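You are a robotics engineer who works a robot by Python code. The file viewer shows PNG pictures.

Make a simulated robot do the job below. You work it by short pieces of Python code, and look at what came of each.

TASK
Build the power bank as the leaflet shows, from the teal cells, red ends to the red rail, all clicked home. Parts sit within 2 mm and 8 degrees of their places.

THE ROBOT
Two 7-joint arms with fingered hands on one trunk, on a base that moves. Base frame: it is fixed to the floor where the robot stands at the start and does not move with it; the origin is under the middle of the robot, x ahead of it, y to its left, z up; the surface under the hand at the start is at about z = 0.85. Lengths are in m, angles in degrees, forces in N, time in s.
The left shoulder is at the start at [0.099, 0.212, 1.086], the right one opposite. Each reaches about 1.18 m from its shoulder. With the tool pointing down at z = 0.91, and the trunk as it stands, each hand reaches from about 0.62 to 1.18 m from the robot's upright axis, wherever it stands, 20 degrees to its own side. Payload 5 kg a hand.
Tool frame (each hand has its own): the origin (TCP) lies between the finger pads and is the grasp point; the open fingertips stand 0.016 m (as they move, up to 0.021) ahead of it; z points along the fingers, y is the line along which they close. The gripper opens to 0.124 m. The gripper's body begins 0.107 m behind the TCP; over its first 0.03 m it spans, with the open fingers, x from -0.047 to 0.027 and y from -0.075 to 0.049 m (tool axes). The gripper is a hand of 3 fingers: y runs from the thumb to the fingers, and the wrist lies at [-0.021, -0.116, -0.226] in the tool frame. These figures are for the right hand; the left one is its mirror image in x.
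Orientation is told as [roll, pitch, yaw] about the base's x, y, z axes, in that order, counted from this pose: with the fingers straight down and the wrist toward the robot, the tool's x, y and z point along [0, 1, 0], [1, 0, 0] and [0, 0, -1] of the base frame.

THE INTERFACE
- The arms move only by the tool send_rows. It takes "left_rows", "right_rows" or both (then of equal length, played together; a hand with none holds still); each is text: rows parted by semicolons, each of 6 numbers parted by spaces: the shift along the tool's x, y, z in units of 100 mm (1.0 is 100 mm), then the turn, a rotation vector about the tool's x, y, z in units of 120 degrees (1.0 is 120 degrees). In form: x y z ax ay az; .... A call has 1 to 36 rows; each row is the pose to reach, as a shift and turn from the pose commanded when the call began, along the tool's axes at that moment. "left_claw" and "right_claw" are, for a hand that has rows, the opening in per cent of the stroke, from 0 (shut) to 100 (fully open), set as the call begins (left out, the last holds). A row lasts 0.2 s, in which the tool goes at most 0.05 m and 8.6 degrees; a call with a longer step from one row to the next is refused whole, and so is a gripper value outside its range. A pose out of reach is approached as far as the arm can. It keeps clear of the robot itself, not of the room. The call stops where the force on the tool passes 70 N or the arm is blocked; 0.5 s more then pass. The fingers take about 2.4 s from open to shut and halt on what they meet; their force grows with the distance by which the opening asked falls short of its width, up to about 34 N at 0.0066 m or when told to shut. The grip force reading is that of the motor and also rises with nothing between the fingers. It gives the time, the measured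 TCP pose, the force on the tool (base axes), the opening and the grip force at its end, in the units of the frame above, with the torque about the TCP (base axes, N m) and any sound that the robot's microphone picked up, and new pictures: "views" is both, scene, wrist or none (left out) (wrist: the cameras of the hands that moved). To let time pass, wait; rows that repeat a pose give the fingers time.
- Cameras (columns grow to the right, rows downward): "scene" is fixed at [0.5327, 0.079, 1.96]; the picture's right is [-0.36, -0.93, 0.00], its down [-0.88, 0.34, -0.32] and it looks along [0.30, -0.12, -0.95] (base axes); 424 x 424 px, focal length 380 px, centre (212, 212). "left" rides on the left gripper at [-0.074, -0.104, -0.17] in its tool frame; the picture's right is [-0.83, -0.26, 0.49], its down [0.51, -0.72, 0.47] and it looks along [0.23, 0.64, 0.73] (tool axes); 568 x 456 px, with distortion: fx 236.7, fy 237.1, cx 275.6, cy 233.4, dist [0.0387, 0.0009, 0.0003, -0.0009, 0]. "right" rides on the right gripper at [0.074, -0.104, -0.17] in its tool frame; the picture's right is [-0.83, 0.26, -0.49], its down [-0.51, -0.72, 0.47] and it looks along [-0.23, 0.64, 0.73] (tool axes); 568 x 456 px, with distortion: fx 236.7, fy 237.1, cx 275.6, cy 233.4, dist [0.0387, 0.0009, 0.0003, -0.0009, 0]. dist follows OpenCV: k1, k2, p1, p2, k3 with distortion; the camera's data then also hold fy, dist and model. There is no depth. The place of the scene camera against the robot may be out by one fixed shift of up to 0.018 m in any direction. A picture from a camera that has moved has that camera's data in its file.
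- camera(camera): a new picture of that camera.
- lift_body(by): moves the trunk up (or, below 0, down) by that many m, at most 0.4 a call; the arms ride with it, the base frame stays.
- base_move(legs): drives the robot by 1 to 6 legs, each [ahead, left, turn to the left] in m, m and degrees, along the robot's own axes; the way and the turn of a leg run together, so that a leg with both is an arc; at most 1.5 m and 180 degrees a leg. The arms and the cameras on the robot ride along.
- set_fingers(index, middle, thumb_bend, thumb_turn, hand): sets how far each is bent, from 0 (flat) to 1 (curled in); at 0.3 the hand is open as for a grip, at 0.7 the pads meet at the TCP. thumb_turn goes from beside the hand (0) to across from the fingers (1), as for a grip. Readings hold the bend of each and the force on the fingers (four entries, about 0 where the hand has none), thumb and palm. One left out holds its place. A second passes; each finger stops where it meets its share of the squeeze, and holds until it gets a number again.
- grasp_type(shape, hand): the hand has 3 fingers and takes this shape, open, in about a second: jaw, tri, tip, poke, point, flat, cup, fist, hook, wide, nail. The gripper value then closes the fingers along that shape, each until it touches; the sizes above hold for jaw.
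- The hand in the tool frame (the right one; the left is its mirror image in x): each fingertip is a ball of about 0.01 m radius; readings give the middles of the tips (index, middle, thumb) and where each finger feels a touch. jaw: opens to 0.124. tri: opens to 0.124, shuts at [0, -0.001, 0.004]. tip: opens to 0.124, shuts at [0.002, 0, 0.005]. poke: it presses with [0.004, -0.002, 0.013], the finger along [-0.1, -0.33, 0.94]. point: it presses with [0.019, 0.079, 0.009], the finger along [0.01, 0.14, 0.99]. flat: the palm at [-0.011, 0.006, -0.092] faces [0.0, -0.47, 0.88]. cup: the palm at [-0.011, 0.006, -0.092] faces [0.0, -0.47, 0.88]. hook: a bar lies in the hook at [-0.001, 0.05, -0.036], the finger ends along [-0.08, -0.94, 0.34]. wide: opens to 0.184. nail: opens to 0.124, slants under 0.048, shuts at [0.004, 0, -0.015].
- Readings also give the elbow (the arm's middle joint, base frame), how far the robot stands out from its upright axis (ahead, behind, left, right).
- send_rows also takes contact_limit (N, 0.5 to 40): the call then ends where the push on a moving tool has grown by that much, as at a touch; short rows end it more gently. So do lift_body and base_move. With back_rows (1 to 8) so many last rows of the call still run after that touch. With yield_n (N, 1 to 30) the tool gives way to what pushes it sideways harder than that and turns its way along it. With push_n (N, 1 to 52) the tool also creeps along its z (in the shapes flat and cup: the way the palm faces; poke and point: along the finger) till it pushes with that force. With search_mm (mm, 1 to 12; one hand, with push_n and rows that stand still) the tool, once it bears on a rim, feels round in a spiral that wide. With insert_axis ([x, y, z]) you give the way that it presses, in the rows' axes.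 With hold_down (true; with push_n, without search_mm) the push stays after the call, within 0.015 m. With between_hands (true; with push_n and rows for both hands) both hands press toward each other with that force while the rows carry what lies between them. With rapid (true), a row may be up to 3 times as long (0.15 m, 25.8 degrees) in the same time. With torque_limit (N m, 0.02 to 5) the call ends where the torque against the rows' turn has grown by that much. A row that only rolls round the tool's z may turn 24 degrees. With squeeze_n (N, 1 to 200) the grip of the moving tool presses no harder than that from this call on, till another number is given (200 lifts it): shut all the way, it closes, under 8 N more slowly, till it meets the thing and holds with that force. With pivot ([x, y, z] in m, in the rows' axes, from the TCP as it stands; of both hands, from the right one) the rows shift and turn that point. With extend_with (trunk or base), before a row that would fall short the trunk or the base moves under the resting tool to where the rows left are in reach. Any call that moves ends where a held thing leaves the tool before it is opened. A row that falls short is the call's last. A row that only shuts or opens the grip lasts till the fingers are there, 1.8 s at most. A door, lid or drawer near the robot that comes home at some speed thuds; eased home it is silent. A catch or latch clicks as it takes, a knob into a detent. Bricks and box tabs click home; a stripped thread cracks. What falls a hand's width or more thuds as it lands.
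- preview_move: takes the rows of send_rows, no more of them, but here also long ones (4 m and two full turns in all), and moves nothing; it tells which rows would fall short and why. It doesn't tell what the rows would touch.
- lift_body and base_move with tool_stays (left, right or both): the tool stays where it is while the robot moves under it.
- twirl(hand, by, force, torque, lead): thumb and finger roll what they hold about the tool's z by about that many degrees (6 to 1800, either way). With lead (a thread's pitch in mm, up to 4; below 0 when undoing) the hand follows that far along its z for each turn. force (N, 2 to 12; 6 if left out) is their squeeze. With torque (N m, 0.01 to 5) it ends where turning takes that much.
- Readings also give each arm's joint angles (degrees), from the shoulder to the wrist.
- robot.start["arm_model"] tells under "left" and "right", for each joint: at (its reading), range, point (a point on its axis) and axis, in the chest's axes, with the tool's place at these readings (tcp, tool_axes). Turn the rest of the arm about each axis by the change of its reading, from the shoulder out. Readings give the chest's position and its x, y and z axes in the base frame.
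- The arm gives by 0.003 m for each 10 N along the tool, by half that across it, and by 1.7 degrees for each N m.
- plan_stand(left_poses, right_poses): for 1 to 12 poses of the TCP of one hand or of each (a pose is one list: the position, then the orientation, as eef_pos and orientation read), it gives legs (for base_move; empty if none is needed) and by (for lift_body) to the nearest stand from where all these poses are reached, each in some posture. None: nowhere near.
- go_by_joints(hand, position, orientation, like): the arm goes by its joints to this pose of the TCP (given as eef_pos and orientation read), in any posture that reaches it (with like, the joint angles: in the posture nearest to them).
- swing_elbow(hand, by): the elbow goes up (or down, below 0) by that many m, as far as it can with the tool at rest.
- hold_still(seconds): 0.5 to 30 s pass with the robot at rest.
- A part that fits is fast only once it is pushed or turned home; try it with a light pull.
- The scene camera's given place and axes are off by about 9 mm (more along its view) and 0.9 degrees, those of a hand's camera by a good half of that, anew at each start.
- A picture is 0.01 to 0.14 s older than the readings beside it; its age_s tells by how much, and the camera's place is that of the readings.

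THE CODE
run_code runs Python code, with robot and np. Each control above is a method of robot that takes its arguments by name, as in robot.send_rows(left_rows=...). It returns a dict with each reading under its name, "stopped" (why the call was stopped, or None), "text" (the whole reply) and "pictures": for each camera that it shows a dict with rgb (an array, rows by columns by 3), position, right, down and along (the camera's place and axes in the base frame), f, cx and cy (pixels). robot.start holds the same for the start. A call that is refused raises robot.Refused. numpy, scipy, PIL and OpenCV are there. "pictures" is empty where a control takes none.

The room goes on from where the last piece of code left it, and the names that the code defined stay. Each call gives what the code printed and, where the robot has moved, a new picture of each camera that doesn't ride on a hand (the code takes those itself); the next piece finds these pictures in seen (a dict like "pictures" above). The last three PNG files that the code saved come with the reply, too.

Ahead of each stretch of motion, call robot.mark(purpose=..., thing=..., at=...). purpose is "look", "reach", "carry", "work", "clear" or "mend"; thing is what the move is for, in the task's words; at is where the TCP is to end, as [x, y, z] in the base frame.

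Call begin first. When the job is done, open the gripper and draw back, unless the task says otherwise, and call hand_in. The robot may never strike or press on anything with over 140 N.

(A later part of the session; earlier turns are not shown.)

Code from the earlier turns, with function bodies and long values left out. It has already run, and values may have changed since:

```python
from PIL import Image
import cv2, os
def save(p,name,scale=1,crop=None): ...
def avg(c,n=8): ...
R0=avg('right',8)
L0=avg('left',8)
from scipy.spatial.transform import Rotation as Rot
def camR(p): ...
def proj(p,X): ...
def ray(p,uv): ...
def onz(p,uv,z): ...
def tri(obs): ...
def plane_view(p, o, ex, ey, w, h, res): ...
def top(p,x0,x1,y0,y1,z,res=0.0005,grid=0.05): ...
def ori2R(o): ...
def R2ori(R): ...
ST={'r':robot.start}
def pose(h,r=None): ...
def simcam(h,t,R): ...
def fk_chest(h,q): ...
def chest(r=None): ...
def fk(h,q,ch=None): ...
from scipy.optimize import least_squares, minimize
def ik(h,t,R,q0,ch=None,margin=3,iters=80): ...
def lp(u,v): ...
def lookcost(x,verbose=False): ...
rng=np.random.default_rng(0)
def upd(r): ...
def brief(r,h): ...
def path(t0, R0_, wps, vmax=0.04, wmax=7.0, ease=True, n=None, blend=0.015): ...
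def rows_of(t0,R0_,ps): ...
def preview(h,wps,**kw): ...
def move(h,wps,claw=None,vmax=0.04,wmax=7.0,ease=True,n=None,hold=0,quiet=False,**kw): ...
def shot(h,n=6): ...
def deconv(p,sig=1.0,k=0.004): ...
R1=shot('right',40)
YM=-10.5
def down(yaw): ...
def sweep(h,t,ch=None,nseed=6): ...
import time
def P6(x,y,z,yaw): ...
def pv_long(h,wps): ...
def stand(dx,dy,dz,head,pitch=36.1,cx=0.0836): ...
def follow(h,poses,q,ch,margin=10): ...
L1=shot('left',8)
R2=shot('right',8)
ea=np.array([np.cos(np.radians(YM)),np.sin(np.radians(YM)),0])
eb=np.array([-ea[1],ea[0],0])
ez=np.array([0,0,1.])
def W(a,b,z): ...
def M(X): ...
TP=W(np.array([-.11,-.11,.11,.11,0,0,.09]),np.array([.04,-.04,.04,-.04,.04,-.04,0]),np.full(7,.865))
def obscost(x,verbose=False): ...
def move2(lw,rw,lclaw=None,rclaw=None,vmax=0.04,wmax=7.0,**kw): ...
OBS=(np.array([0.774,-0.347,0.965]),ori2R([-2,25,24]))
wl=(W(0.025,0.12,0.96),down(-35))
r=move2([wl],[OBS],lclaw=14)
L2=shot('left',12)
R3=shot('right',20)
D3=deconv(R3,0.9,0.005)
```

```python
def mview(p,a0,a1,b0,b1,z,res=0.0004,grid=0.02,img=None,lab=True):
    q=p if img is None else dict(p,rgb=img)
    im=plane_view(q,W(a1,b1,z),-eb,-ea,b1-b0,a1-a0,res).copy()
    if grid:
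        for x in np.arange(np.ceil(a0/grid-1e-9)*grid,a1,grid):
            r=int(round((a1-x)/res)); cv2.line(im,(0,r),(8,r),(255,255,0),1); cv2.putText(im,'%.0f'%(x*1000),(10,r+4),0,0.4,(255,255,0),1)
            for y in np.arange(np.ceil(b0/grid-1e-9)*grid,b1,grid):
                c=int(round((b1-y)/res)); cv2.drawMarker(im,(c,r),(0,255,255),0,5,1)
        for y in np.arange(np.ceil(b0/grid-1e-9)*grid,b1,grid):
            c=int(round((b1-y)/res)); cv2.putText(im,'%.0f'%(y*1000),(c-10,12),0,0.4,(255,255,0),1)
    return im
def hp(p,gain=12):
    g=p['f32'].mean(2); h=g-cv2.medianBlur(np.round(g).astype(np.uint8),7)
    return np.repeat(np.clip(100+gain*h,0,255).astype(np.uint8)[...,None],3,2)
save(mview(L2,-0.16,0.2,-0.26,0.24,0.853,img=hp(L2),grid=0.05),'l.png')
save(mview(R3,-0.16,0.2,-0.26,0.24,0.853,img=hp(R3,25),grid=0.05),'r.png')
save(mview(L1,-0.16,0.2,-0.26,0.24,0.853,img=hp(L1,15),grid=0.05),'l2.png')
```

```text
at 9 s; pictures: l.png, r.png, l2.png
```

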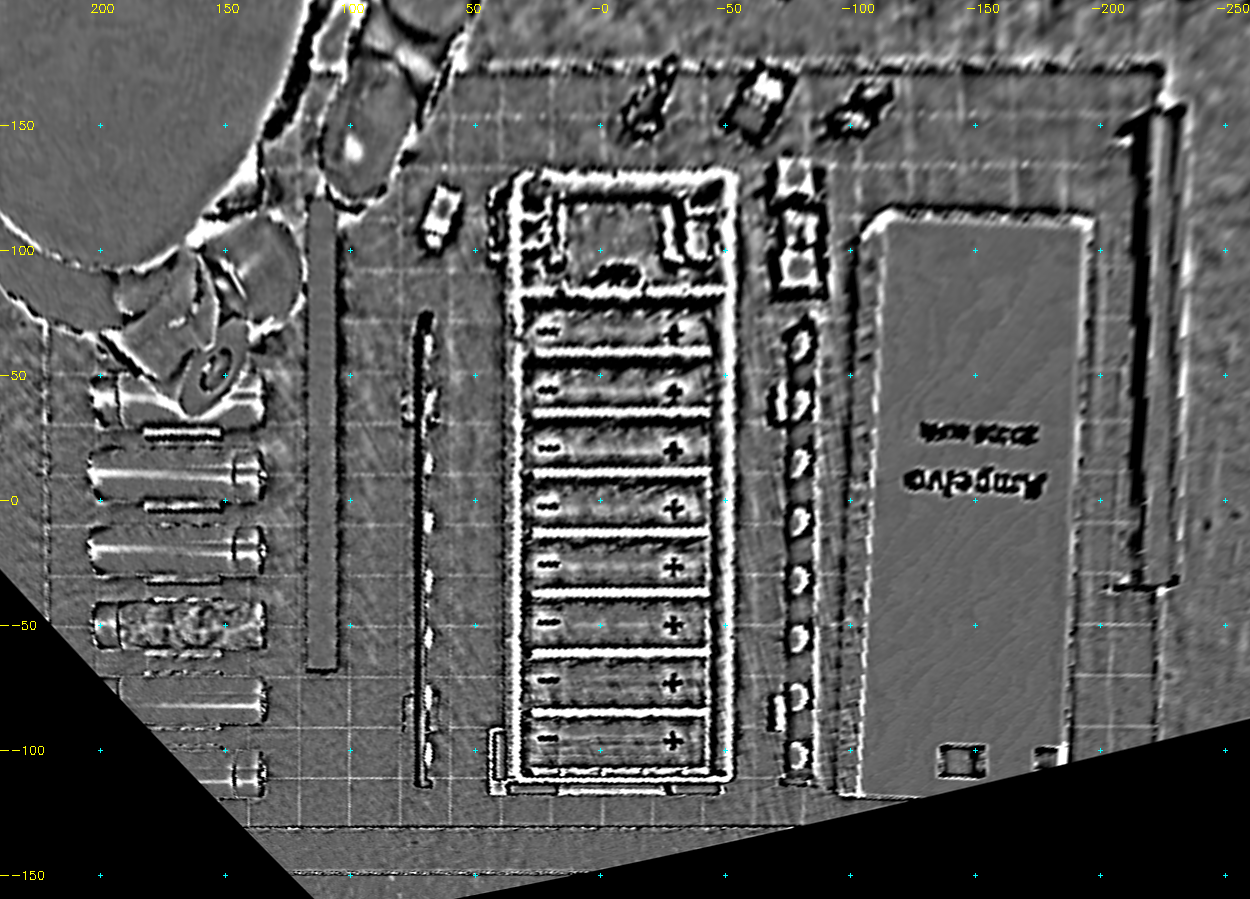

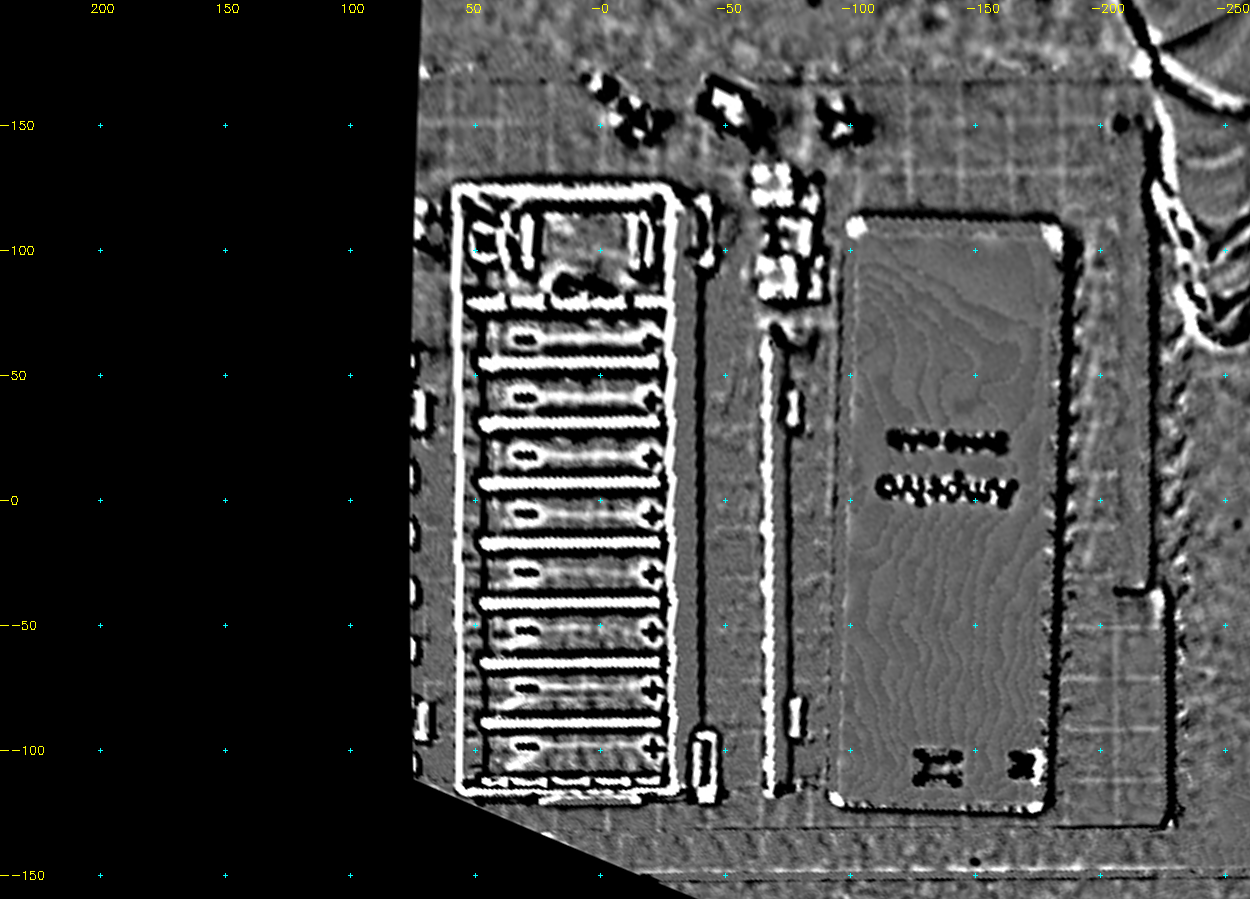

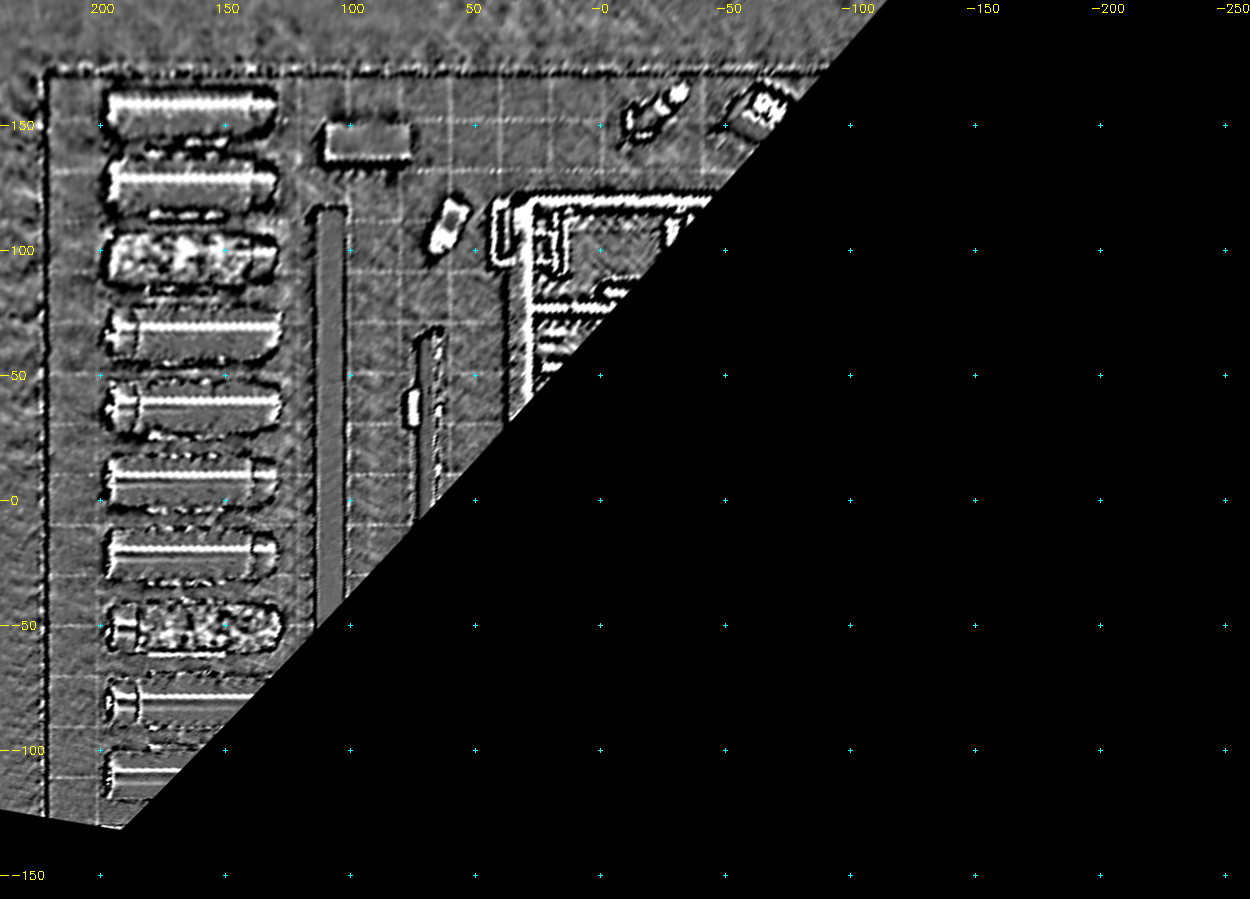

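```python
CAL=dict(left=np.zeros(6),right=np.zeros(6),grid=np.array([-0.131,0.221,0.0201,0.0202,0.0,0.853]),
         marks=np.array([-0.097,0.0,0.0235,0.025,0.025,0.0,0.858]))  # a0,bc,pitch,half+,half-,yaw,z
def corr(p,mount=None,jit=None):
    # corrected camera: mount shift (camera axes) and turn
    m=CAL[p['hand']] if mount is None else mount
    if jit is None: jit=p.get('jit',np.zeros(6))
    R=camR(p); dR=Rot.from_rotvec(m[3:]).as_matrix(); R2=dR@R; c=p['position']+R.T@m[:3]
    J=Rot.from_rotvec(jit[3:]).as_matrix(); piv=p['t']
    c=piv+J@(c-piv)+jit[:3]; R2=R2@J.T
    q=dict(p); q.update(position=c,right=R2[0],down=R2[1],along=R2[2]); return q
def gridpt(i,j,g=None):
    g=CAL['grid'] if g is None else g
    a=np.asarray(i)*g[2]+g[0]; b=g[1]-np.asarray(j)*g[3]; c,s=np.cos(g[4]),np.sin(g[4])
    return W(a*c-b*s,a*s+b*c,np.full(np.shape(a*b),g[5]))
def markpt(k,sgn,m=None):
    m=CAL['marks'] if m is None else m
    k=np.asarray(k); sgn=np.asarray(sgn); a=m[0]+k*m[2]; b=m[1]+np.where(sgn>0,-m[3],m[4]); c,s=np.cos(m[5]),np.sin(m[5])
    return W(a*c-b*s,a*s+b*c,np.full(np.shape(a*b),m[6]))
def samp(img,uv): 
    uv=uv.astype(np.float32); return cv2.remap(img.astype(np.float32),uv[...,0],uv[...,1],cv2.INTER_CUBIC,borderValue=0)
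def grid_obs(p,win=0.005):
    q=corr(p); obs=[]; g=CAL['grid']; f=p['f32'].astype(np.float32)
    ts=np.linspace(0.15,0.85,15); os_=np.linspace(-win,win,41)/0.02
    for d in (0,1):
        for i in range(1 if d==0 else 0,15):
            for j in range(0 if d==0 else 1,22):
                if d==0: I=i+os_[None]+0*ts[:,None]; J=j+ts[:,None]+0*os_[None]
                else: I=i+ts[:,None]+0*os_[None]; J=j+os_[None]+0*ts[:,None]
                c=proj(q,gridpt(I[7,20],J[7,20]))
                if not(8<c[0]<560 and 8<c[1]<448): continue
                uv=proj(q,gridpt(I,J))
                if uv.min()<2 or uv[...,0].max()>565 or uv[...,1].max()>453: continue
                s=samp(f,uv); gr=s.mean(2); mu=s.mean((0,1))
                if mu.max()-mu.min()>14 or not 55<mu.mean()<150: continue
                pr=gr.mean(0)
                if gr.std(0).max()>4 or pr.max()-pr.min()>22: continue
                x=np.arange(41); pr2=pr-np.polyval(np.polyfit(x,pr,1),x)
                k=np.argmax(pr2[5:-5])+5
                pxw=np.linalg.norm(uv[7,-1]-uv[7,0])/40
                sg=max(1.0,(0.75 if p['hand']=='left' else 1.15)/pxw)
                best=None
                for x0 in np.arange(k-2,k+2.01,0.1):
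                    A=np.c_[np.exp(-.5*((x-x0)/sg)**2),np.ones(41),x,(x-20)**2]
                    co,rs,_,_=np.linalg.lstsq(A,pr,rcond=None)
                    if len(rs) and (best is None or rs[0]<best[0]): best=(rs[0],x0,co[0])
                if best is None: continue
                rms=np.sqrt(best[0]/41)
                if best[2]<1.5 or best[2]<5*rms: continue
                o=np.interp(best[1],x,os_)
                X=gridpt(i+o,j+.5) if d==0 else gridpt(i+.5,j+o)
                obs.append((d,i,j,*proj(q,X)))
    return np.array(obs).reshape(-1,5)
def mark_obs(p,win=0.007):
    q=corr(p); obs=[]; f=p['f32'].astype(np.float32)
    for sgn in (1,-1):
        for k in range(8):
            X=markpt(k,sgn); ok=True
            for w in (win,0.005,0.0048):
                u=np.linspace(-w,w,41); A,B=np.meshgrid(u*(1 if sgn>0 else 0.6),u*(1 if sgn>0 else 1.3))
                P_=X+A[...,None]*ea+B[...,None]*eb; uv=proj(q,P_)
                if uv.min()<2 or uv[...,0].max()>565 or uv[...,1].max()>453: ok=False;break
                s=samp(f,uv); bg=np.median(s,(0,1))
                if bg.min()<110 or bg.max()-bg.min()>35: ok=False;break
                if sgn>0: v=(s[...,0]-s[...,1])-(bg[0]-bg[1])
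                else: v=bg.mean()-s.mean(2)
                if v.max()<18: ok=False;break
                v=np.maximum(v-0.3*v.max(),0); X=(P_*v[...,None]).sum((0,1))/v.sum()
            if ok and max(v[0].max(),v[-1].max(),v[:,0].max(),v[:,-1].max())<0.15*v.max(): obs.append((k,sgn,*proj(q,X)))
    return np.array(obs).reshape(-1,4)
CALP=[L0,L1,L2,R0,R3,R1,R2]
for p in CALP:
    p['g']=grid_obs(p); p['m']=mark_obs(p); print(p['id'],p['hand'],len(p['g']),len(p['m']))
def res_img(p,q,g,m):
    out=[]
    if len(p['g']):
        d,i,j=p['g'][:,0],p['g'][:,1],p['g'][:,2]
        A=proj(q,gridpt(i+0.4*d,j+0.4*(1-d),g)); B=proj(q,gridpt(i+0.6*d,j+0.6*(1-d),g))
        t=B-A; t/=np.linalg.norm(t,axis=1)[:,None]; e=p['g'][:,3:]-A
        out.append((e[:,0]*t[:,1]-e[:,1]*t[:,0])/0.2)
    if len(p['m']):
        out.append(((proj(q,markpt(p['m'][:,0],p['m'][:,1],m))-p['m'][:,2:])/0.2).ravel())
    return np.concatenate(out) if out else np.zeros(0)
def BA(ps,js=(0.0003,0.05),verbose=True,extra=None):
    x0=np.r_[CAL['left'],CAL['right'],CAL['grid'],CAL['marks'],np.concatenate([p.get('jit',np.zeros(6)) for p in ps])]
    sc=np.r_[[js[0]]*3,[np.radians(js[1])]*3]; ms=np.r_[[0.004]*3,[np.radians(0.5)]*3]
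    def rob(r): return np.sign(r)*np.sqrt(2*4*np.log1p(r*r/8))
    def fun(x):
        out=[x[:6]/ms,x[6:12]/ms,[(x[22]-x[21])/1e-5]]
        for n,p in enumerate(ps):
            jit=x[25+6*n:31+6*n]; q=corr(p,x[:6] if p['hand']=='left' else x[6:12],jit)
            out+= [jit/sc,rob(res_img(p,q,x[12:18],x[18:25]))]
        if extra: out.append(extra(x))
        return np.concatenate(out)
    from scipy.sparse import lil_matrix
    o=least_squares(fun,x0,x_scale=1e-3,max_nfev=25); x=o.x
    CAL.update(left=x[:6],right=x[6:12],grid=x[12:18],marks=x[18:25])
    sd=np.sqrt(np.diag(np.linalg.inv(o.jac.T@o.jac)))
    for n,p in enumerate(ps):
        p['jit']=x[25+6*n:31+6*n]; r=res_img(p,corr(p),CAL['grid'],CAL['marks'])*0.2
        if verbose: print(p['id'],p['hand'],len(r),'med|r| %.2f'%(np.median(np.abs(r)) if len(r) else 0),np.round(p['jit'][:3]*1000,2),np.round(np.degrees(p['jit'][3:]),3))
    print('cost',o.cost)
    for k,s in (('left',slice(0,6)),('right',slice(6,12)),('grid',slice(12,18)),('marks',slice(18,25))): print(k,np.round(x[s]*1000,2),'+-',np.round(sd[s]*1000,2))
t0=time.time(); BA(CALP); print(time.time()-t0)
```

```text
0 left 13 0
4 left 24 0
6 left 57 15
1 right 31 4
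7 right 39 8
3 right 2 0
5 right 2 0
0 left 13 med|r| 0.26 [ 0.27 -0.08  0.21] [-0.035 -0.057  0.056]
4 left 24 med|r| 0.09 [-0.49  0.1  -0.12] [ 0.016  0.052 -0.077]
6 left 87 med|r| 0.20 [ 0.21 -0.13 -0.09] [ 0.026 -0.016  0.026]
1 right 39 med|r| 0.18 [0.11 0.89 0.15] [ 0.089 -0.004  0.038]
7 right 55 med|r| 0.12 [ 0.09 -0.59 -0.02] [-0.067 -0.017 -0.025]
3 right 2 med|r| 0.06 [-0.02 -0.09 -0.06] [-0.015  0.002  0.001]
5 right 2 med|r| 0.07 [-0.18 -0.1  -0.07] [-0.018  0.015  0.025]
cost 405.16364186543115
left [ 1.87 -2.51  1.03  9.29 -0.26  4.54] +- [0.91 0.85 1.1  1.38 1.41 1.1 ]
right [-2.27 -4.93  2.02  2.73 -4.38  1.76] +- [0.74 0.76 1.13 1.21 1.71 1.63]
grid [-131.44  219.46   20.16   20.09    8.93  853.62] +- [0.66 0.78 0.03 0.03 1.48 1.04]
marks [-96.22  -1.28  22.32  24.3   24.3    5.6  861.69] +- [0.66 0.63 0.04 0.08 0.08 1.66 1.05]
7.205475330352783
at 9 s; pictures: none, as the robot has not moved
```

```python
CALP=[L0,L1,L2,R0,R3]
for it in range(2):
    for p in CALP:
        p['g']=grid_obs(p,0.004); p['m']=mark_obs(p,0.005)
    BA(CALP,js=(0.0005,0.1),verbose=it==1)
for p in (L2,R3):
    r=res_img(p,corr(p),CAL['grid'],CAL['marks'])*0.2; n=len(p['g'])
    print(np.c_[p['g'][:,:3],r[:n]].round(2).tolist()); print(r[n:].reshape(-1,2).round(2).tolist())
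```

```text
cost 216.43184189155076
left [ 3.37 -2.58  1.18  7.57 -0.95  1.72] +- [1.4  1.19 2.02 2.01 1.85 2.02]
right [-2.62 -3.74  1.77  5.74 -2.46 -0.98] +- [1.46 1.56 1.93 1.89 2.   2.56]
grid [-132.74  218.41   20.13   20.1     5.21  852.53] +- [1.1  1.27 0.07 0.07 2.63 2.53]
marks [-97.67  -2.34  22.36  24.35  24.35  -0.09 860.93] +- [1.18 1.36 0.08 0.1  0.1  2.76 2.51]
0 left 8 med|r| 0.11 [ 0.05  0.25 -0.01] [ 0.011 -0.016  0.024]
4 left 35 med|r| 0.11 [-0.32 -0.15 -0.01] [-0.021 -0.004 -0.043]
6 left 102 med|r| 0.13 [ 0.13 -0.24  0.01] [0.04  0.018 0.022]
1 right 62 med|r| 0.15 [-0.    0.38  0.02] [-0.007 -0.112 -0.065]
7 right 73 med|r| 0.18 [ 0.15 -0.24 -0.02] [-0.047  0.115  0.034]
cost 223.09867749948737
left [ 1.68 -1.98 -0.06  5.75 -3.04 -2.24] +- [1.44 1.2  2.03 2.03 1.92 2.24]
right [-4.58 -5.68 -0.17  6.76 -4.   -3.84] +- [1.53 1.63 1.96 1.9  1.96 2.65]
grid [-132.86  219.29   20.06   20.02    1.21  855.24] +- [1.1  1.29 0.07 0.07 2.76 2.59]
marks [-97.96  -0.63  22.28  24.26  24.26  -4.11 863.57] +- [1.18 1.42 0.08 0.1  0.1  2.88 2.56]
[[0.0, 1.0, 5.0, -0.1], [0.0, 2.0, 5.0, -0.09], [0.0, 2.0, 21.0, 0.14], [0.0, 3.0, 21.0, 0.09], [0.0, 4.0, 21.0, 0.14], [0.0, 5.0, 6.0, -0.03], [0.0, 6.0, 0.0, -0.13], [0.0, 7.0, 6.0, -0.06], [0.0, 9.0, 6.0, -0.11], [0.0, 10.0, 6.0, 0.03], [0.0, 13.0, 8.0, 0.02], [0.0, 13.0, 16.0, 0.06], [0.0, 13.0, 17.0, 0.05], [0.0, 13.0, 18.0, 0.01], [0.0, 13.0, 19.0, 0.07], [0.0, 14.0, 8.0, 0.01], [0.0, 14.0, 9.0, 0.07], [0.0, 14.0, 10.0, 0.01], [0.0, 14.0, 17.0, -0.14], [0.0, 14.0, 18.0, 0.03], [0.0, 14.0, 19.0, -0.07], [0.0, 14.0, 20.0, -0.12], [1.0, 0.0, 5.0, -0.03], [1.0, 0.0, 6.0, 0.23], [1.0, 1.0, 5.0, -0.02], [1.0, 1.0, 6.0, 0.15], [1.0, 2.0, 6.0, 0.16], [1.0, 2.0, 14.0, 0.09], [1.0, 2.0, 21.0, 0.24], [1.0, 3.0, 7.0, -0.06],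 [1.0, 3.0, 8.0, -0.15], [1.0, 3.0, 14.0, 0.1], [1.0, 3.0, 21.0, 0.0], [1.0, 4.0, 7.0, 0.0], [1.0, 4.0, 8.0, -0.13], [1.0, 4.0, 14.0, -0.0], [1.0, 5.0, 7.0, 0.13], [1.0, 5.0, 8.0, -0.24], [1.0, 5.0, 14.0, 0.26], [1.0, 6.0, 7.0, 0.21], [1.0, 6.0, 8.0, -0.16], [1.0, 6.0, 14.0, 0.02], [1.0, 6.0, 21.0, -1.6], [1.0, 7.0, 7.0, 0.28], [1.0, 7.0, 8.0, 0.02], [1.0, 7.0, 14.0, -0.04], [1.0, 7.0, 21.0, -1.8], [1.0, 8.0, 14.0, 0.32], [1.0, 9.0, 14.0, 0.06], [1.0, 9.0, 21.0, 0.31], [1.0, 10.0, 7.0, -0.13], [1.0, 10.0, 8.0, -0.32], [1.0, 10.0, 21.0, -0.19], [1.0, 11.0, 7.0, -0.23], [1.0, 11.0, 21.0, -1.15], [1.0, 12.0, 16.0, -0.1], [1.0, 12.0, 20.0, -0.07], [1.0, 12.0, 21.0, -0.94], [1.0, 13.0, 8.0, -0.12], [1.0, 13.0, 9.0, 0.11], [1.0, 13.0, 10.0, 0.09], [1.0, 13.0, 11.0, 0.01], [1.0, 13.0, 15.0, 0.1], [1.0, 13.0, 17.0, 0.14], [1.0, 14.0, 9.0, -0.17], [1.0, 14.0, 10.0, 0.07], [1.0, 14.0, 11.0, -0.36], [1.0, 14.0, 13.0, 0.12], [1.0, 14.0, 18.0, 0.15], [1.0, 14.0, 19.0, -0.09]]
[[-0.41, 0.03], [-0.6, -0.03], [-0.39, -0.05], [-0.38, -0.21], [-0.31, -0.16], [-0.26, -0.28], [-0.25, -0.25], [-0.1, -0.39], [0.41, 0.92], [0.39, 0.61], [0.38, 0.4], [0.14, 0.69], [0.39, -0.02], [0.34, -0.06], [0.25, -0.08], [0.18, 0.16]]
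[[0.0, 1.0, 20.0, -0.13], [0.0, 1.0, 21.0, -0.13], [0.0, 2.0, 20.0, -0.07], [0.0, 2.0, 21.0, 0.13], [0.0, 3.0, 21.0, 0.14], [0.0, 4.0, 21.0, 0.18], [0.0, 12.0, 20.0, -0.18], [0.0, 13.0, 8.0, 0.2], [0.0, 13.0, 9.0, 0.35], [0.0, 13.0, 10.0, 0.34], [0.0, 13.0, 11.0, 0.35], [0.0, 13.0, 13.0, 0.13], [0.0, 13.0, 16.0, 0.21], [0.0, 13.0, 17.0, -0.03], [0.0, 13.0, 18.0, -0.1], [0.0, 13.0, 19.0, -0.06], [0.0, 14.0, 8.0, -0.17], [0.0, 14.0, 9.0, 0.01], [0.0, 14.0, 10.0, 0.24], [0.0, 14.0, 17.0, -0.27], [0.0, 14.0, 18.0, 0.02], [0.0, 14.0, 19.0, -0.02], [0.0, 14.0, 20.0, -0.03], [1.0, 0.0, 21.0, -0.19], [1.0, 1.0, 21.0, -0.04], [1.0, 2.0, 21.0, -0.16], [1.0, 3.0, 21.0, -0.22], [1.0, 5.0, 21.0, 0.89], [1.0, 6.0, 21.0, 0.92], [1.0, 8.0, 21.0, 0.85], [1.0, 9.0, 21.0, 0.61], [1.0, 10.0, 21.0, 0.71], [1.0, 11.0, 21.0, 0.61], [1.0, 12.0, 16.0, 0.08], [1.0, 12.0, 18.0, -0.35], [1.0, 12.0, 19.0, -0.58], [1.0, 12.0, 20.0, -0.3], [1.0, 13.0, 8.0, -0.32], [1.0, 13.0, 9.0, 0.1], [1.0, 13.0, 10.0, 0.14], [1.0, 13.0, 11.0, -0.34], [1.0, 13.0, 15.0, 0.53], [1.0, 13.0, 17.0, 0.29], [1.0, 13.0, 18.0, -0.36], [1.0, 13.0, 19.0, -0.09], [1.0, 13.0, 20.0, -0.19], [1.0, 14.0, 8.0, -0.02], [1.0, 14.0, 9.0, -0.33], [1.0, 14.0, 10.0, -0.09], [1.0, 14.0, 17.0, 0.26], [1.0, 14.0, 18.0, 0.05], [1.0, 14.0, 20.0, -0.26], [1.0, 14.0, 21.0, 0.18]]
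[[0.03, -0.31], [0.03, -0.25], [0.11, -0.13], [0.13, -0.05], [0.35, 0.05], [0.23, -0.0], [0.16, 0.06], [0.36, 0.23], [-0.67, 0.13], [-0.39, 0.13]]
at 9 s; pictures: none, as the robot has not moved
```

```python
def clean(p):
    g=p['g']; p['g']=g[~((g[:,0]==1)&(g[:,2]==21)&(g[:,1]>=4)&(g[:,1]<=13))]
    p['m']=p['m'][p['m'][:,1]>0]
for p in CALP: clean(p)
ex20=lambda x:[(x[14]-0.02)/2e-6,(x[15]-0.02)/2e-6,(x[21]-0.0243)/1e-5]
BA(CALP,js=(0.0005,0.1),extra=ex20)
def overlay(p,pts,crop,scale,lines=(),col=(0,255,0),r=2,img=None):
    x0,y0,x1,y1=crop
    im=np.array(Image.fromarray(p['rgb'] if img is None else img).crop(crop).resize((int((x1-x0)*scale),int((y1-y0)*scale)),Image.BICUBIC))
    f=lambda X:((proj(p,X)-[x0,y0]+.5)*scale-.5)
    for X in pts: cv2.circle(im,tuple(np.round(f(X)*16).astype(int).tolist()),r*16,col,-1,cv2.LINE_AA,4)
    for L in lines:
        c=col
        if isinstance(L,tuple): L,c=L
        L=np.asarray(L); L=np.concatenate([np.linspace(L[i],L[i+1],8) for i in range(len(L)-1)])
        cv2.polylines(im,[np.round(np.clip(f(L),-5e3,5e3)*16).astype(np.int32)],False,c,1,cv2.LINE_AA,4)
    return im
def ballring(p,c,r):
    d=c-p['position']; d/=np.linalg.norm(d); u=np.cross(d,[0,0,1]); u/=np.linalg.norm(u); v=np.cross(d,u); th=np.linspace(0,2*np.pi,25)
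    return c+r*(np.outer(np.cos(th),u)+np.outer(np.sin(th),v))
q=corr(L2); tips=[L2['t']+L2['R']@np.array(v) for v in ST['r']['left_fingertips']]
g=np.clip(255*(L2['f32']/255)**0.6,0,255).astype(np.uint8)
save(overlay(q,tips,(205,185,325,375),7,[ballring(q,tips[0],.01),ballring(q,tips[2],.01)],img=g),'l.png')
q=corr(L2); tr=[R3['t']+R3['R']@np.array(v) for v in ST['r']['right_fingertips']]
save(overlay(q,tr,(360,0,470,70),9,[ballring(q,tr[0],.01),ballring(q,tr[1],.01)],img=g),'l2.png')
```

```text
0 left 8 med|r| 0.11 [ 0.04  0.21 -0.02] [ 0.017 -0.005  0.032]
4 left 33 med|r| 0.10 [-0.28 -0.22 -0.24] [ 0.015  0.015 -0.056]
6 left 80 med|r| 0.07 [ 0.16 -0.14  0.27] [-0.013  0.026  0.028]
1 right 55 med|r| 0.13 [-0.04  0.24  0.03] [ 0.019 -0.088 -0.047]
7 right 63 med|r| 0.10 [ 0.12 -0.1  -0.05] [-0.063  0.078  0.033]
cost 108.61155848953058
left [ 1.12 -2.41 -0.46  6.42 -4.48 -1.15] +- [1.45 1.2  1.68 2.04 1.9  2.22]
right [-4.7  -5.71 -0.67  4.87 -4.26 -2.62] +- [1.14 1.39 1.7  1.89 1.82 2.69]
grid [-132.88  219.14   20.     20.      2.39  856.88] +- [0.89 1.29 0.   0.   2.8  1.8 ]
marks [-98.48  -0.35  22.21  24.3   24.3    1.84 864.91] +- [0.89 1.29 0.02 0.01 0.01 2.99 1.79]
at 9 s; pictures: l.png, l2.png
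```

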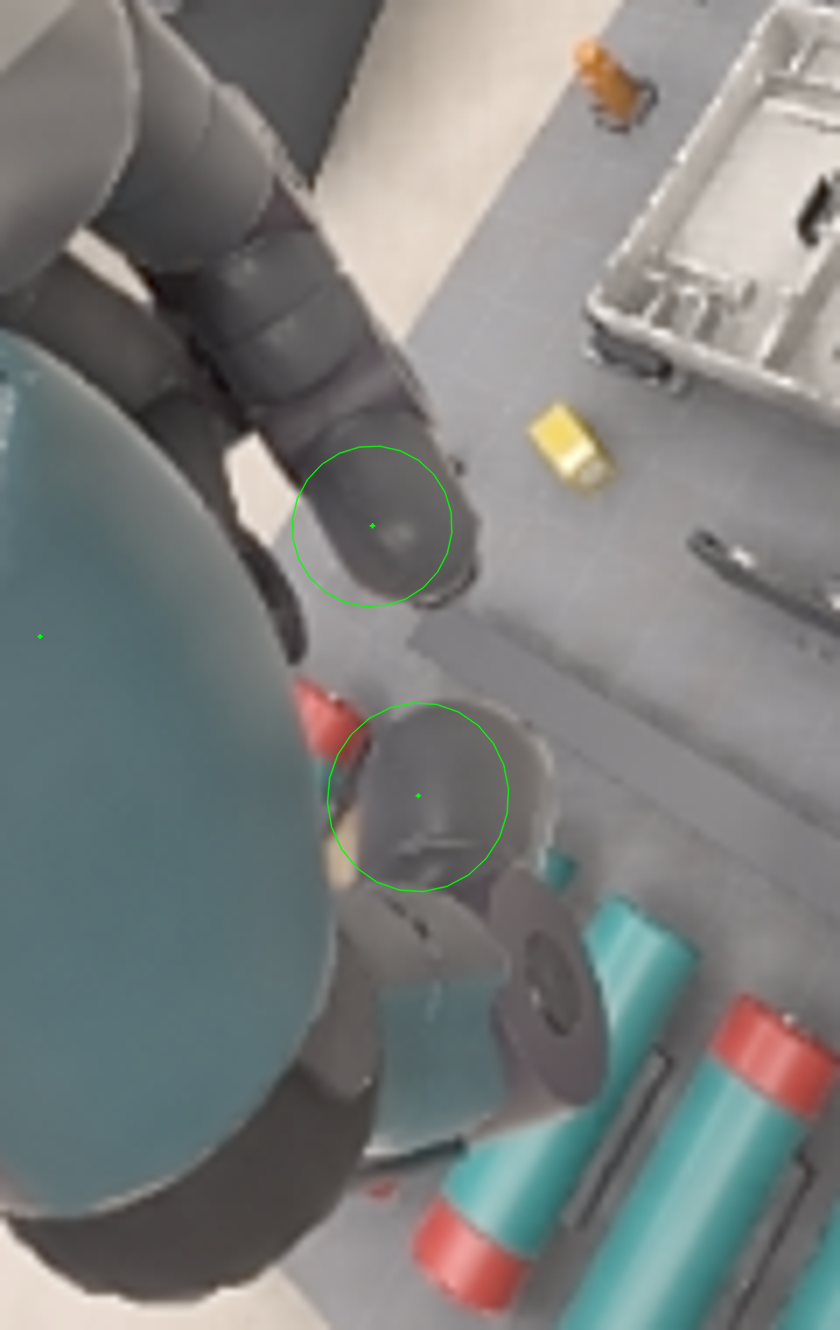

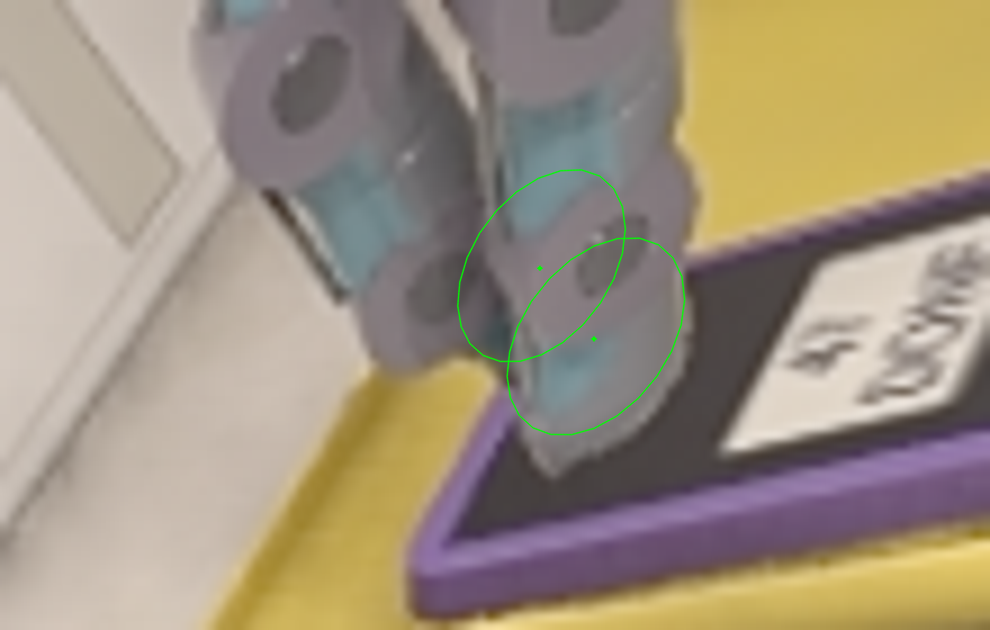

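```python
def TF():
    m=CAL['marks']; c,s=np.cos(m[5]),np.sin(m[5]); u=c*ea+s*eb; v=-s*ea+c*eb
    return W(m[0]*c-m[1]*s,m[0]*s+m[1]*c,m[6]),u,v
def T(u,v,w):
    o,eu,ev=TF(); return o+(np.multiply.outer(u,eu)+np.multiply.outer(v,ev)+np.multiply.outer(w,ez))/1000
def Ti(X):
    o,eu,ev=TF(); X=np.asarray(X)-o; return 1000*np.stack([X@eu,X@ev,X[...,2]],-1)
def sharp(p):
    if 'sh' not in p: p['sh']=deconv(p,0.9,0.006)['rgb'] if p['hand']=='right' else p['rgb']
    return p['sh']
def tview(p,u0,u1,v0,v1,w,s=8,grid=10,gam=1.0,cross=True):
    q=corr(p); q['rgb']=sharp(p); o,eu,ev=TF()
    im=plane_view(q,T(u1,v1,w),-ev,-eu,(v1-v0)/1000+1e-9,(u1-u0)/1000+1e-9,0.001/s)
    if gam!=1: im=(255*(im/255.)**gam).astype(np.uint8)
    im=im.copy()
    if grid:
        for x in np.arange(np.ceil(u0/grid)*grid,u1,grid):
            r=int(round((u1-x)*s)); cv2.line(im,(0,r),(8,r),(255,255,0),1); cv2.putText(im,'%.0f'%x,(10,r+4),0,0.45,(255,255,0),1)
            if cross:
              for y in np.arange(np.ceil(v0/grid)*grid,v1,grid):
                c=int(round((v1-y)*s)); cv2.drawMarker(im,(c,r),(0,255,255),0,5,1)
        for y in np.arange(np.ceil(v0/grid)*grid,v1,grid):
            c=int(round((v1-y)*s)); cv2.putText(im,'%.0f'%y,(c-10,24),0,0.45,(255,255,0),1); cv2.line(im,(c,0),(c,8),(255,255,0),1)
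    return im
print([ (p['id'],Ti(corr(p)['position'])) for p in CALP])
save(np.vstack([tview(p,-22,38,-90,90,10) for p in (L2,R3,R0)]),'l.png')
save(np.vstack([tview(p,150,235,-90,90,10) for p in (L2,R3)]),'l2.png')
```

```text
[(0, array([-148.7962,  358.0531,  406.3753])), (4, array([ 37.3954, 257.6756, 405.9887])), (6, array([ -5.5237, 114.7011, 267.9472])), (1, array([ -76.4574, -144.3702,  413.4549])), (7, array([  25.6641, -220.8475,  292.6551]))]
at 9 s; pictures: l.png, l2.png
```

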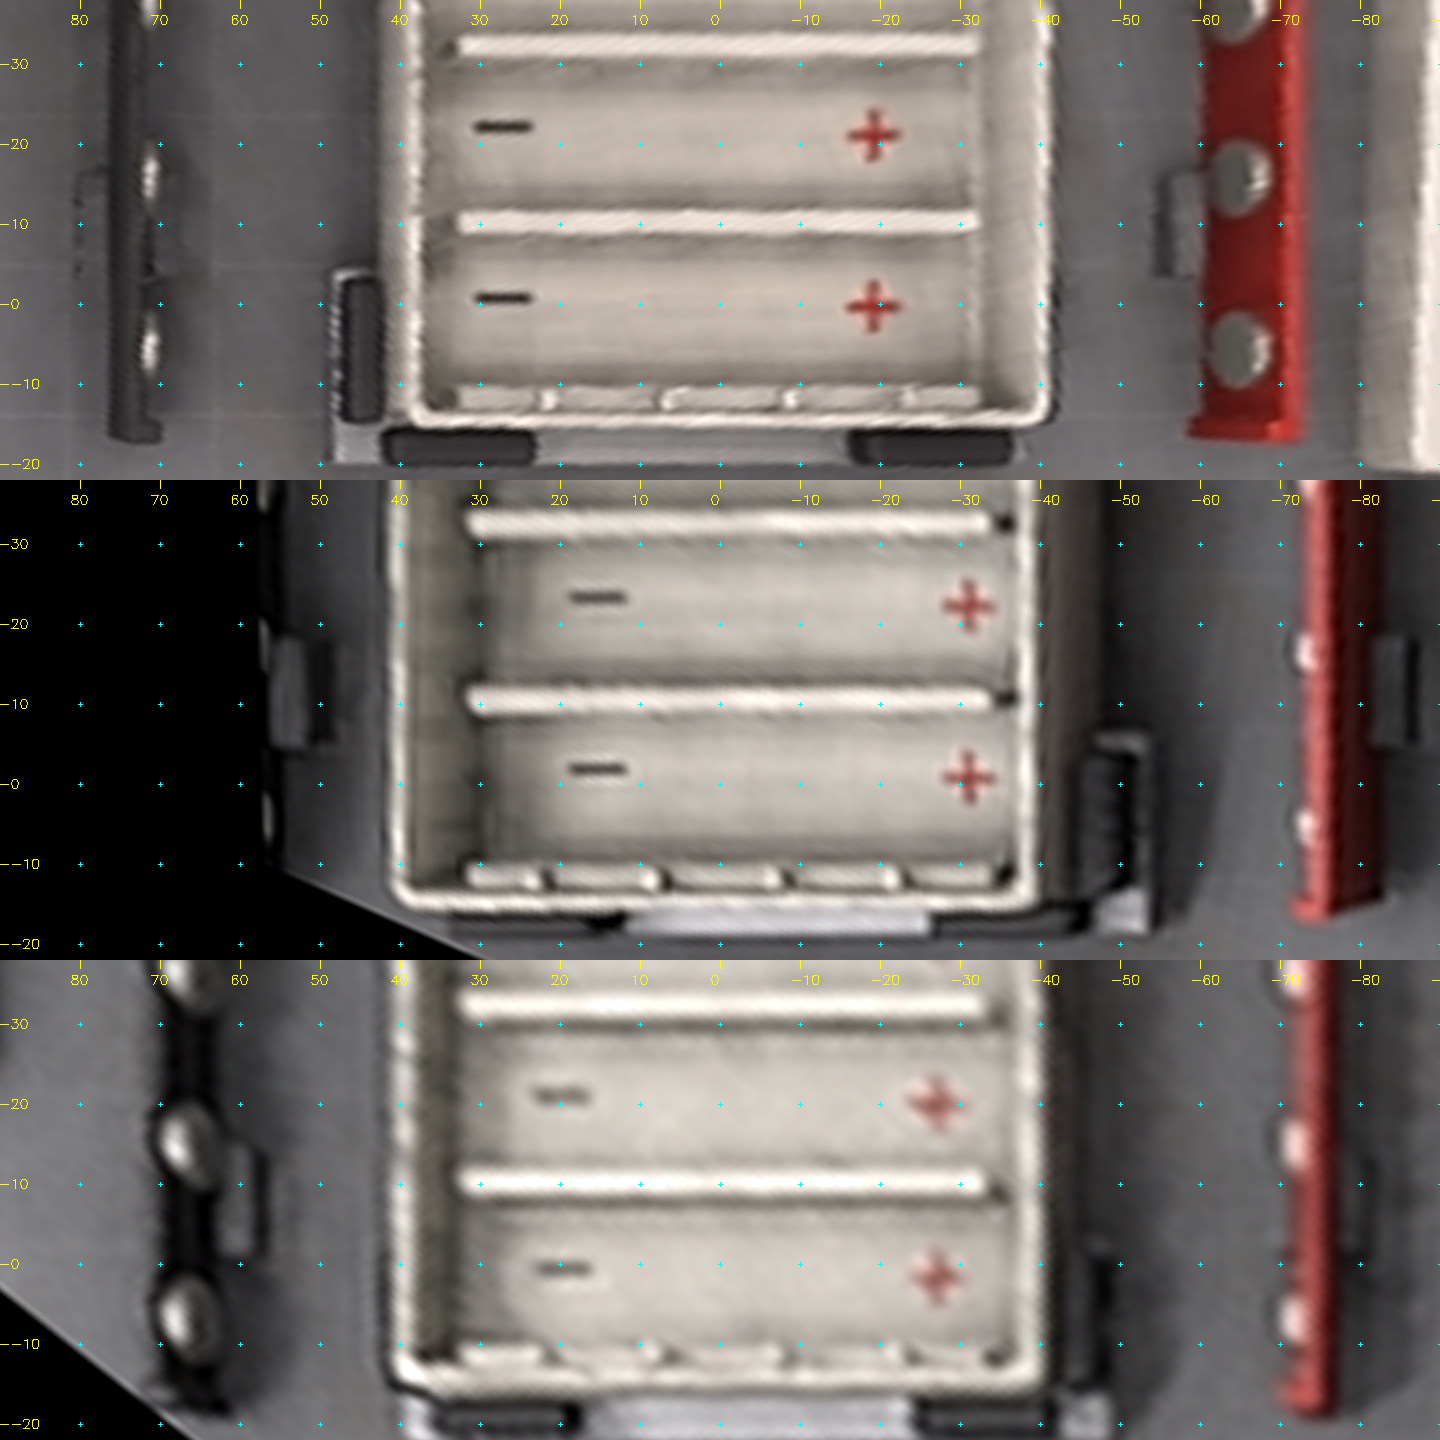

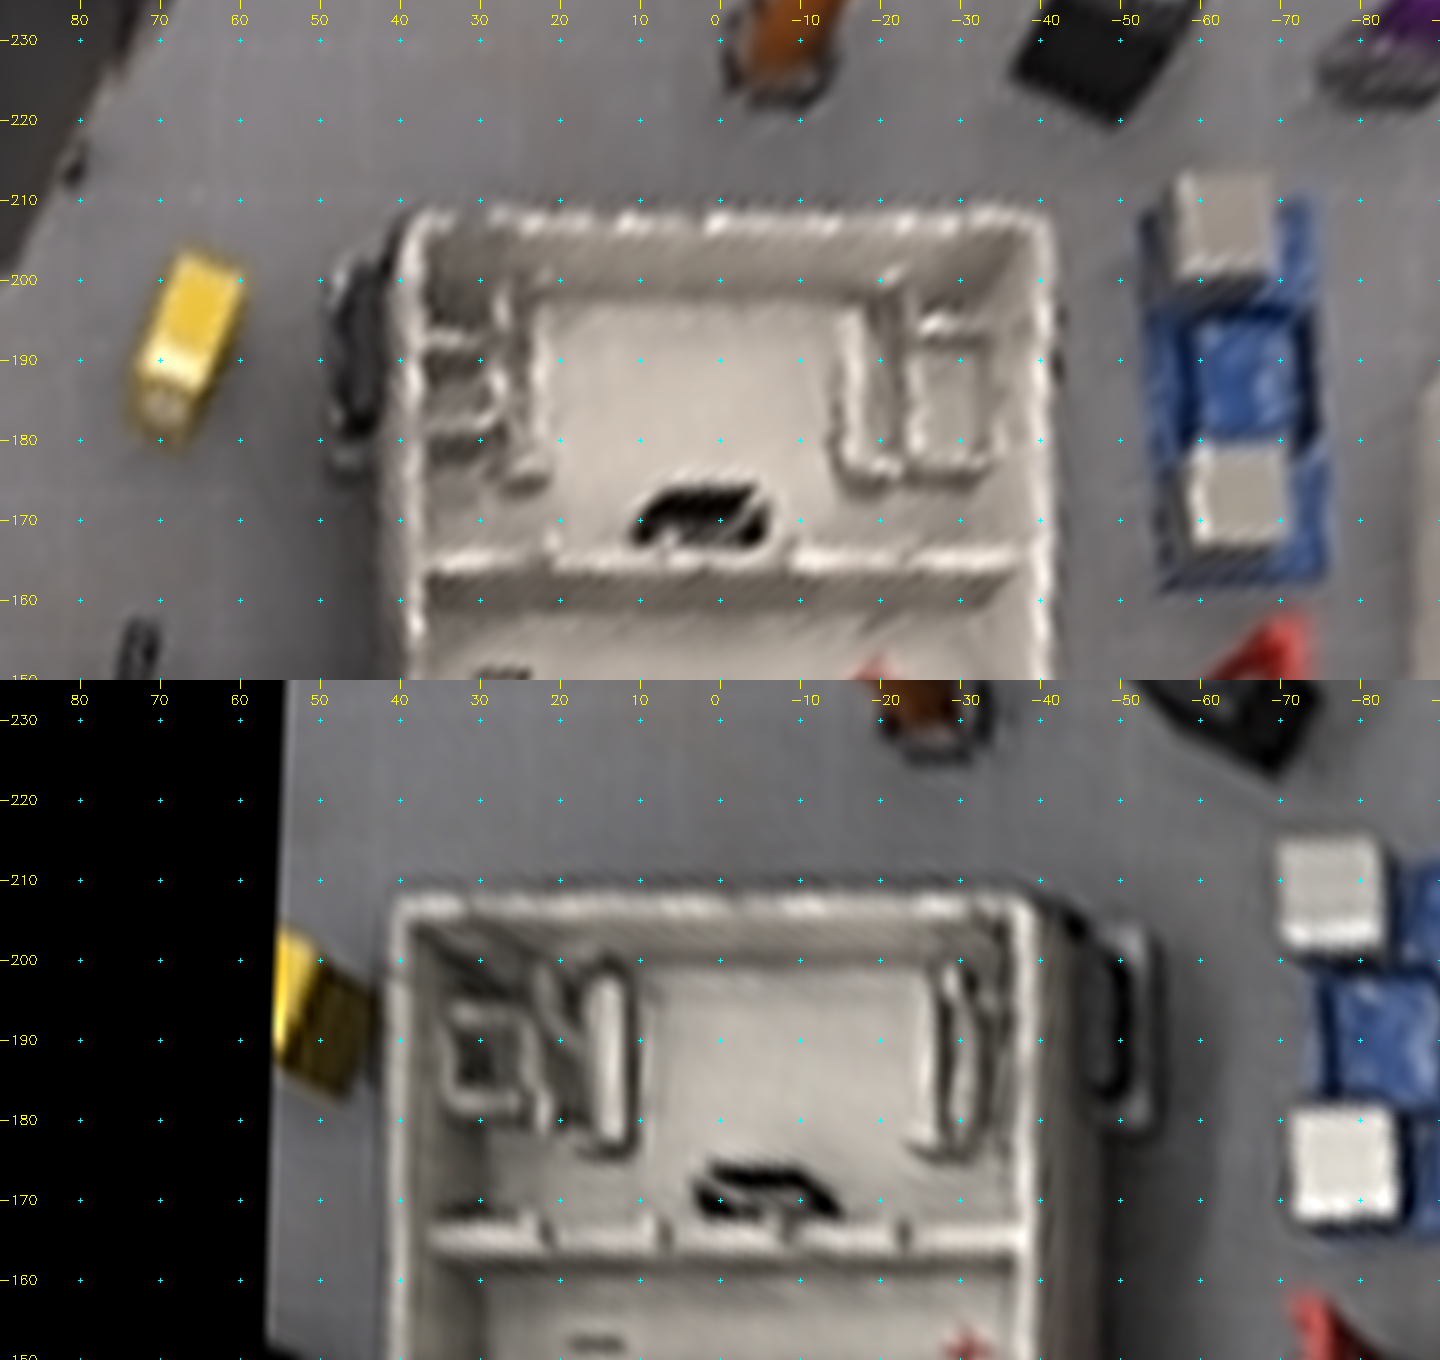

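```python
TP=T(np.array([-15,-15,210,210,70,70,190,-15]),np.array([40,-40,40,-40,75,-40,0,40]),np.array([30,0,30,0,30,0,40,10]))
res=[]
for i in range(6):
    x0=np.r_[OBS[0],-.1,.3,.2]+rng.normal(size=6)*[.02,.02,.02,.1,.05,.05]
    o=minimize(lambda x:obscost(x)+10*max(0,x[5]-0.27)+10*max(0,x[4]-0.3),x0,method='Nelder-Mead',options=dict(maxfev=1500,initial_simplex=np.r_[[x0],x0+np.diag([.03,.03,.03,.2,.2,.2])]))
    q,e=ik('right',o.x[:3],ori2R(o.x[3:]*100),ST['r']['right_joint angles'])
    res.append((o.fun,o.x,q,e))
res.sort(key=lambda a:a[0])
for f,x,q,e in res[:8]: print(round(f,3),x,np.round(q),round(e,4))
obscost(res[0][1],True)
```

```text
0.246 [ 0.7242 -0.3181  0.9655  0.0388  0.231   0.1205] [ 116.   53.  -61.  114.  -93.   99. -142.] 0.0
0.252 [ 0.7317 -0.3257  0.9883  0.0022  0.244   0.1369] [ 119.   51.  -62.  111.  -93.  103. -146.] 0.0
0.259 [ 0.7402 -0.3261  0.9921  0.0088  0.2525  0.1439] [ 120.   50.  -62.  109.  -92.  103. -147.] 0.0
0.262 [ 0.7637 -0.3377  0.9564  0.07    0.2468  0.2247] [ 116.   50.  -61.  104.  -91.   98. -157.] 0.0
0.296 [ 0.7185 -0.3336  0.9511  0.0554  0.198   0.1522] [ 113.   56.  -59.  116.  -93.   94. -146.] 0.0001
0.305 [ 0.7179 -0.3404  0.9575  0.0532  0.1983  0.149 ] [ 114.   57.  -59.  115.  -93.   94. -147.] 0.0001
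[[ 14.  82.]
 [ 90. 164.]
 [206.  14.]
 [243.  84.]
 [ 78.  23.]
 [158. 129.]
 [215.  39.]
 [ 29.  97.]] [[1.49 1.12 0.9  0.75 1.25 0.92 0.92 1.34]
 [0.95 0.84 0.61 0.57 0.8  0.73 0.65 0.88]] [[-0.0033 -0.2301  0.9346]
 [ 0.0061 -0.2532  0.9317]
 [-0.1208 -0.2888  0.9919]
 [ 0.0224 -0.2     0.9688]
 [ 0.0464 -0.2624  0.9646]
 [ 0.0155 -0.208   1.0487]
 [ 0.0406 -0.2732  1.0444]
 [-0.1181 -0.2591  1.0447]
 [-0.1186 -0.2033  1.1703]
 [-0.0622 -0.3039  1.2171]] [-0.1072 -0.2163  1.1673]
at 9 s; pictures: none, as the robot has not moved
```

```python
def TR(yaw):  # tool down, heading relative to the tray
    return ori2R([0,0,yaw+YM+np.degrees(CAL['marks'][5])])
PIN=np.array([-0.0043,0,0])
def tcp_for(P_,R,off=PIN): return np.asarray(P_)-R@off
OBS=(np.array([0.7637,-0.3377,0.9564]),ori2R([7,24.7,22.5]))
Rl=TR(-90); tl=tcp_for(T(70.8,72.8,8.3+13),Rl)
robot.mark(purpose='reach',thing='the black rail',at=[float(v) for v in tl])
r=move2([(tl+[0,0,0.02],Rl),(tl,Rl,0.015)],[OBS],lclaw=10)
print(tl,r['left_fingertips'],r['left_joint angles'])
L3=shot('left',12); R4=shot('right',20)
for p in (L3,R4):
    p['g']=grid_obs(p,0.004); p['m']=mark_obs(p,0.006); clean(p); CALP.append(p)
BA(CALP,js=(0.0005,0.1),extra=ex20)
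save(L3,'l.png',2.5); save(sharp(R4),'r.png',5,(0,0,290,200))
```

```text
t 12.0 stop: None | left [0.8207, 0.0061, 0.8858] [-0.3, 0.0, -100.3] F [0.2, 0.2, -1.2] open 0.0125 g 0.0 {}
t 12.0 stop: None | right [0.7644, -0.3365, 0.9575] [6.6, 24.8, 22.4] F [0.8, -0.3, 0.7] open 0.1236 g 0.0 {}
[0.8201 0.0055 0.8862] [[-0.0062, 0.0165, -0.0146], [0.0128, -0.0042, -0.0564], [-0.0028, -0.0173, -0.0159]] [87.5, 37.8, -31.9, 105.7, 90.5, -97.1, -36.1]
0 left 8 med|r| 0.13 [0.01 0.07 0.02] [-0.006  0.001  0.02 ]
4 left 33 med|r| 0.11 [-0.17 -0.49 -0.22] [-0.016 -0.006 -0.042]
6 left 80 med|r| 0.07 [0.15 0.57 0.19] [-0.002  0.029  0.013]
1 right 55 med|r| 0.12 [-0.01  0.61  0.07] [ 0.038 -0.047 -0.018]
7 right 63 med|r| 0.11 [-0.08 -0.05  0.72] [-0.091  0.13   0.064]
8 left 28 med|r| 0.08 [-0.15 -0.4   0.04] [ 0.006 -0.043  0.01 ]
9 right 70 med|r| 0.06 [ 0.26 -0.32 -0.82] [ 0.009 -0.097 -0.067]
cost 151.43094716061736
left [-1.23 -3.67 -0.42  5.86 -5.08 -2.1 ] +- [0.89 0.86 1.17 1.65 1.54 1.86]
right [-3.76 -6.74 -0.65  3.69 -5.2  -5.39] +- [0.9  0.85 1.32 1.46 1.33 2.25]
grid [-131.2   219.94   20.     20.      0.84  858.46] +- [0.52 0.58 0.   0.   2.27 1.43]
marks [-96.78   0.43  22.2   24.3   24.3    0.85 866.49] +- [0.52 0.58 0.02 0.01 0.01 2.47 1.42]
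at 12 s; pictures: scene, l.png, r.png
```

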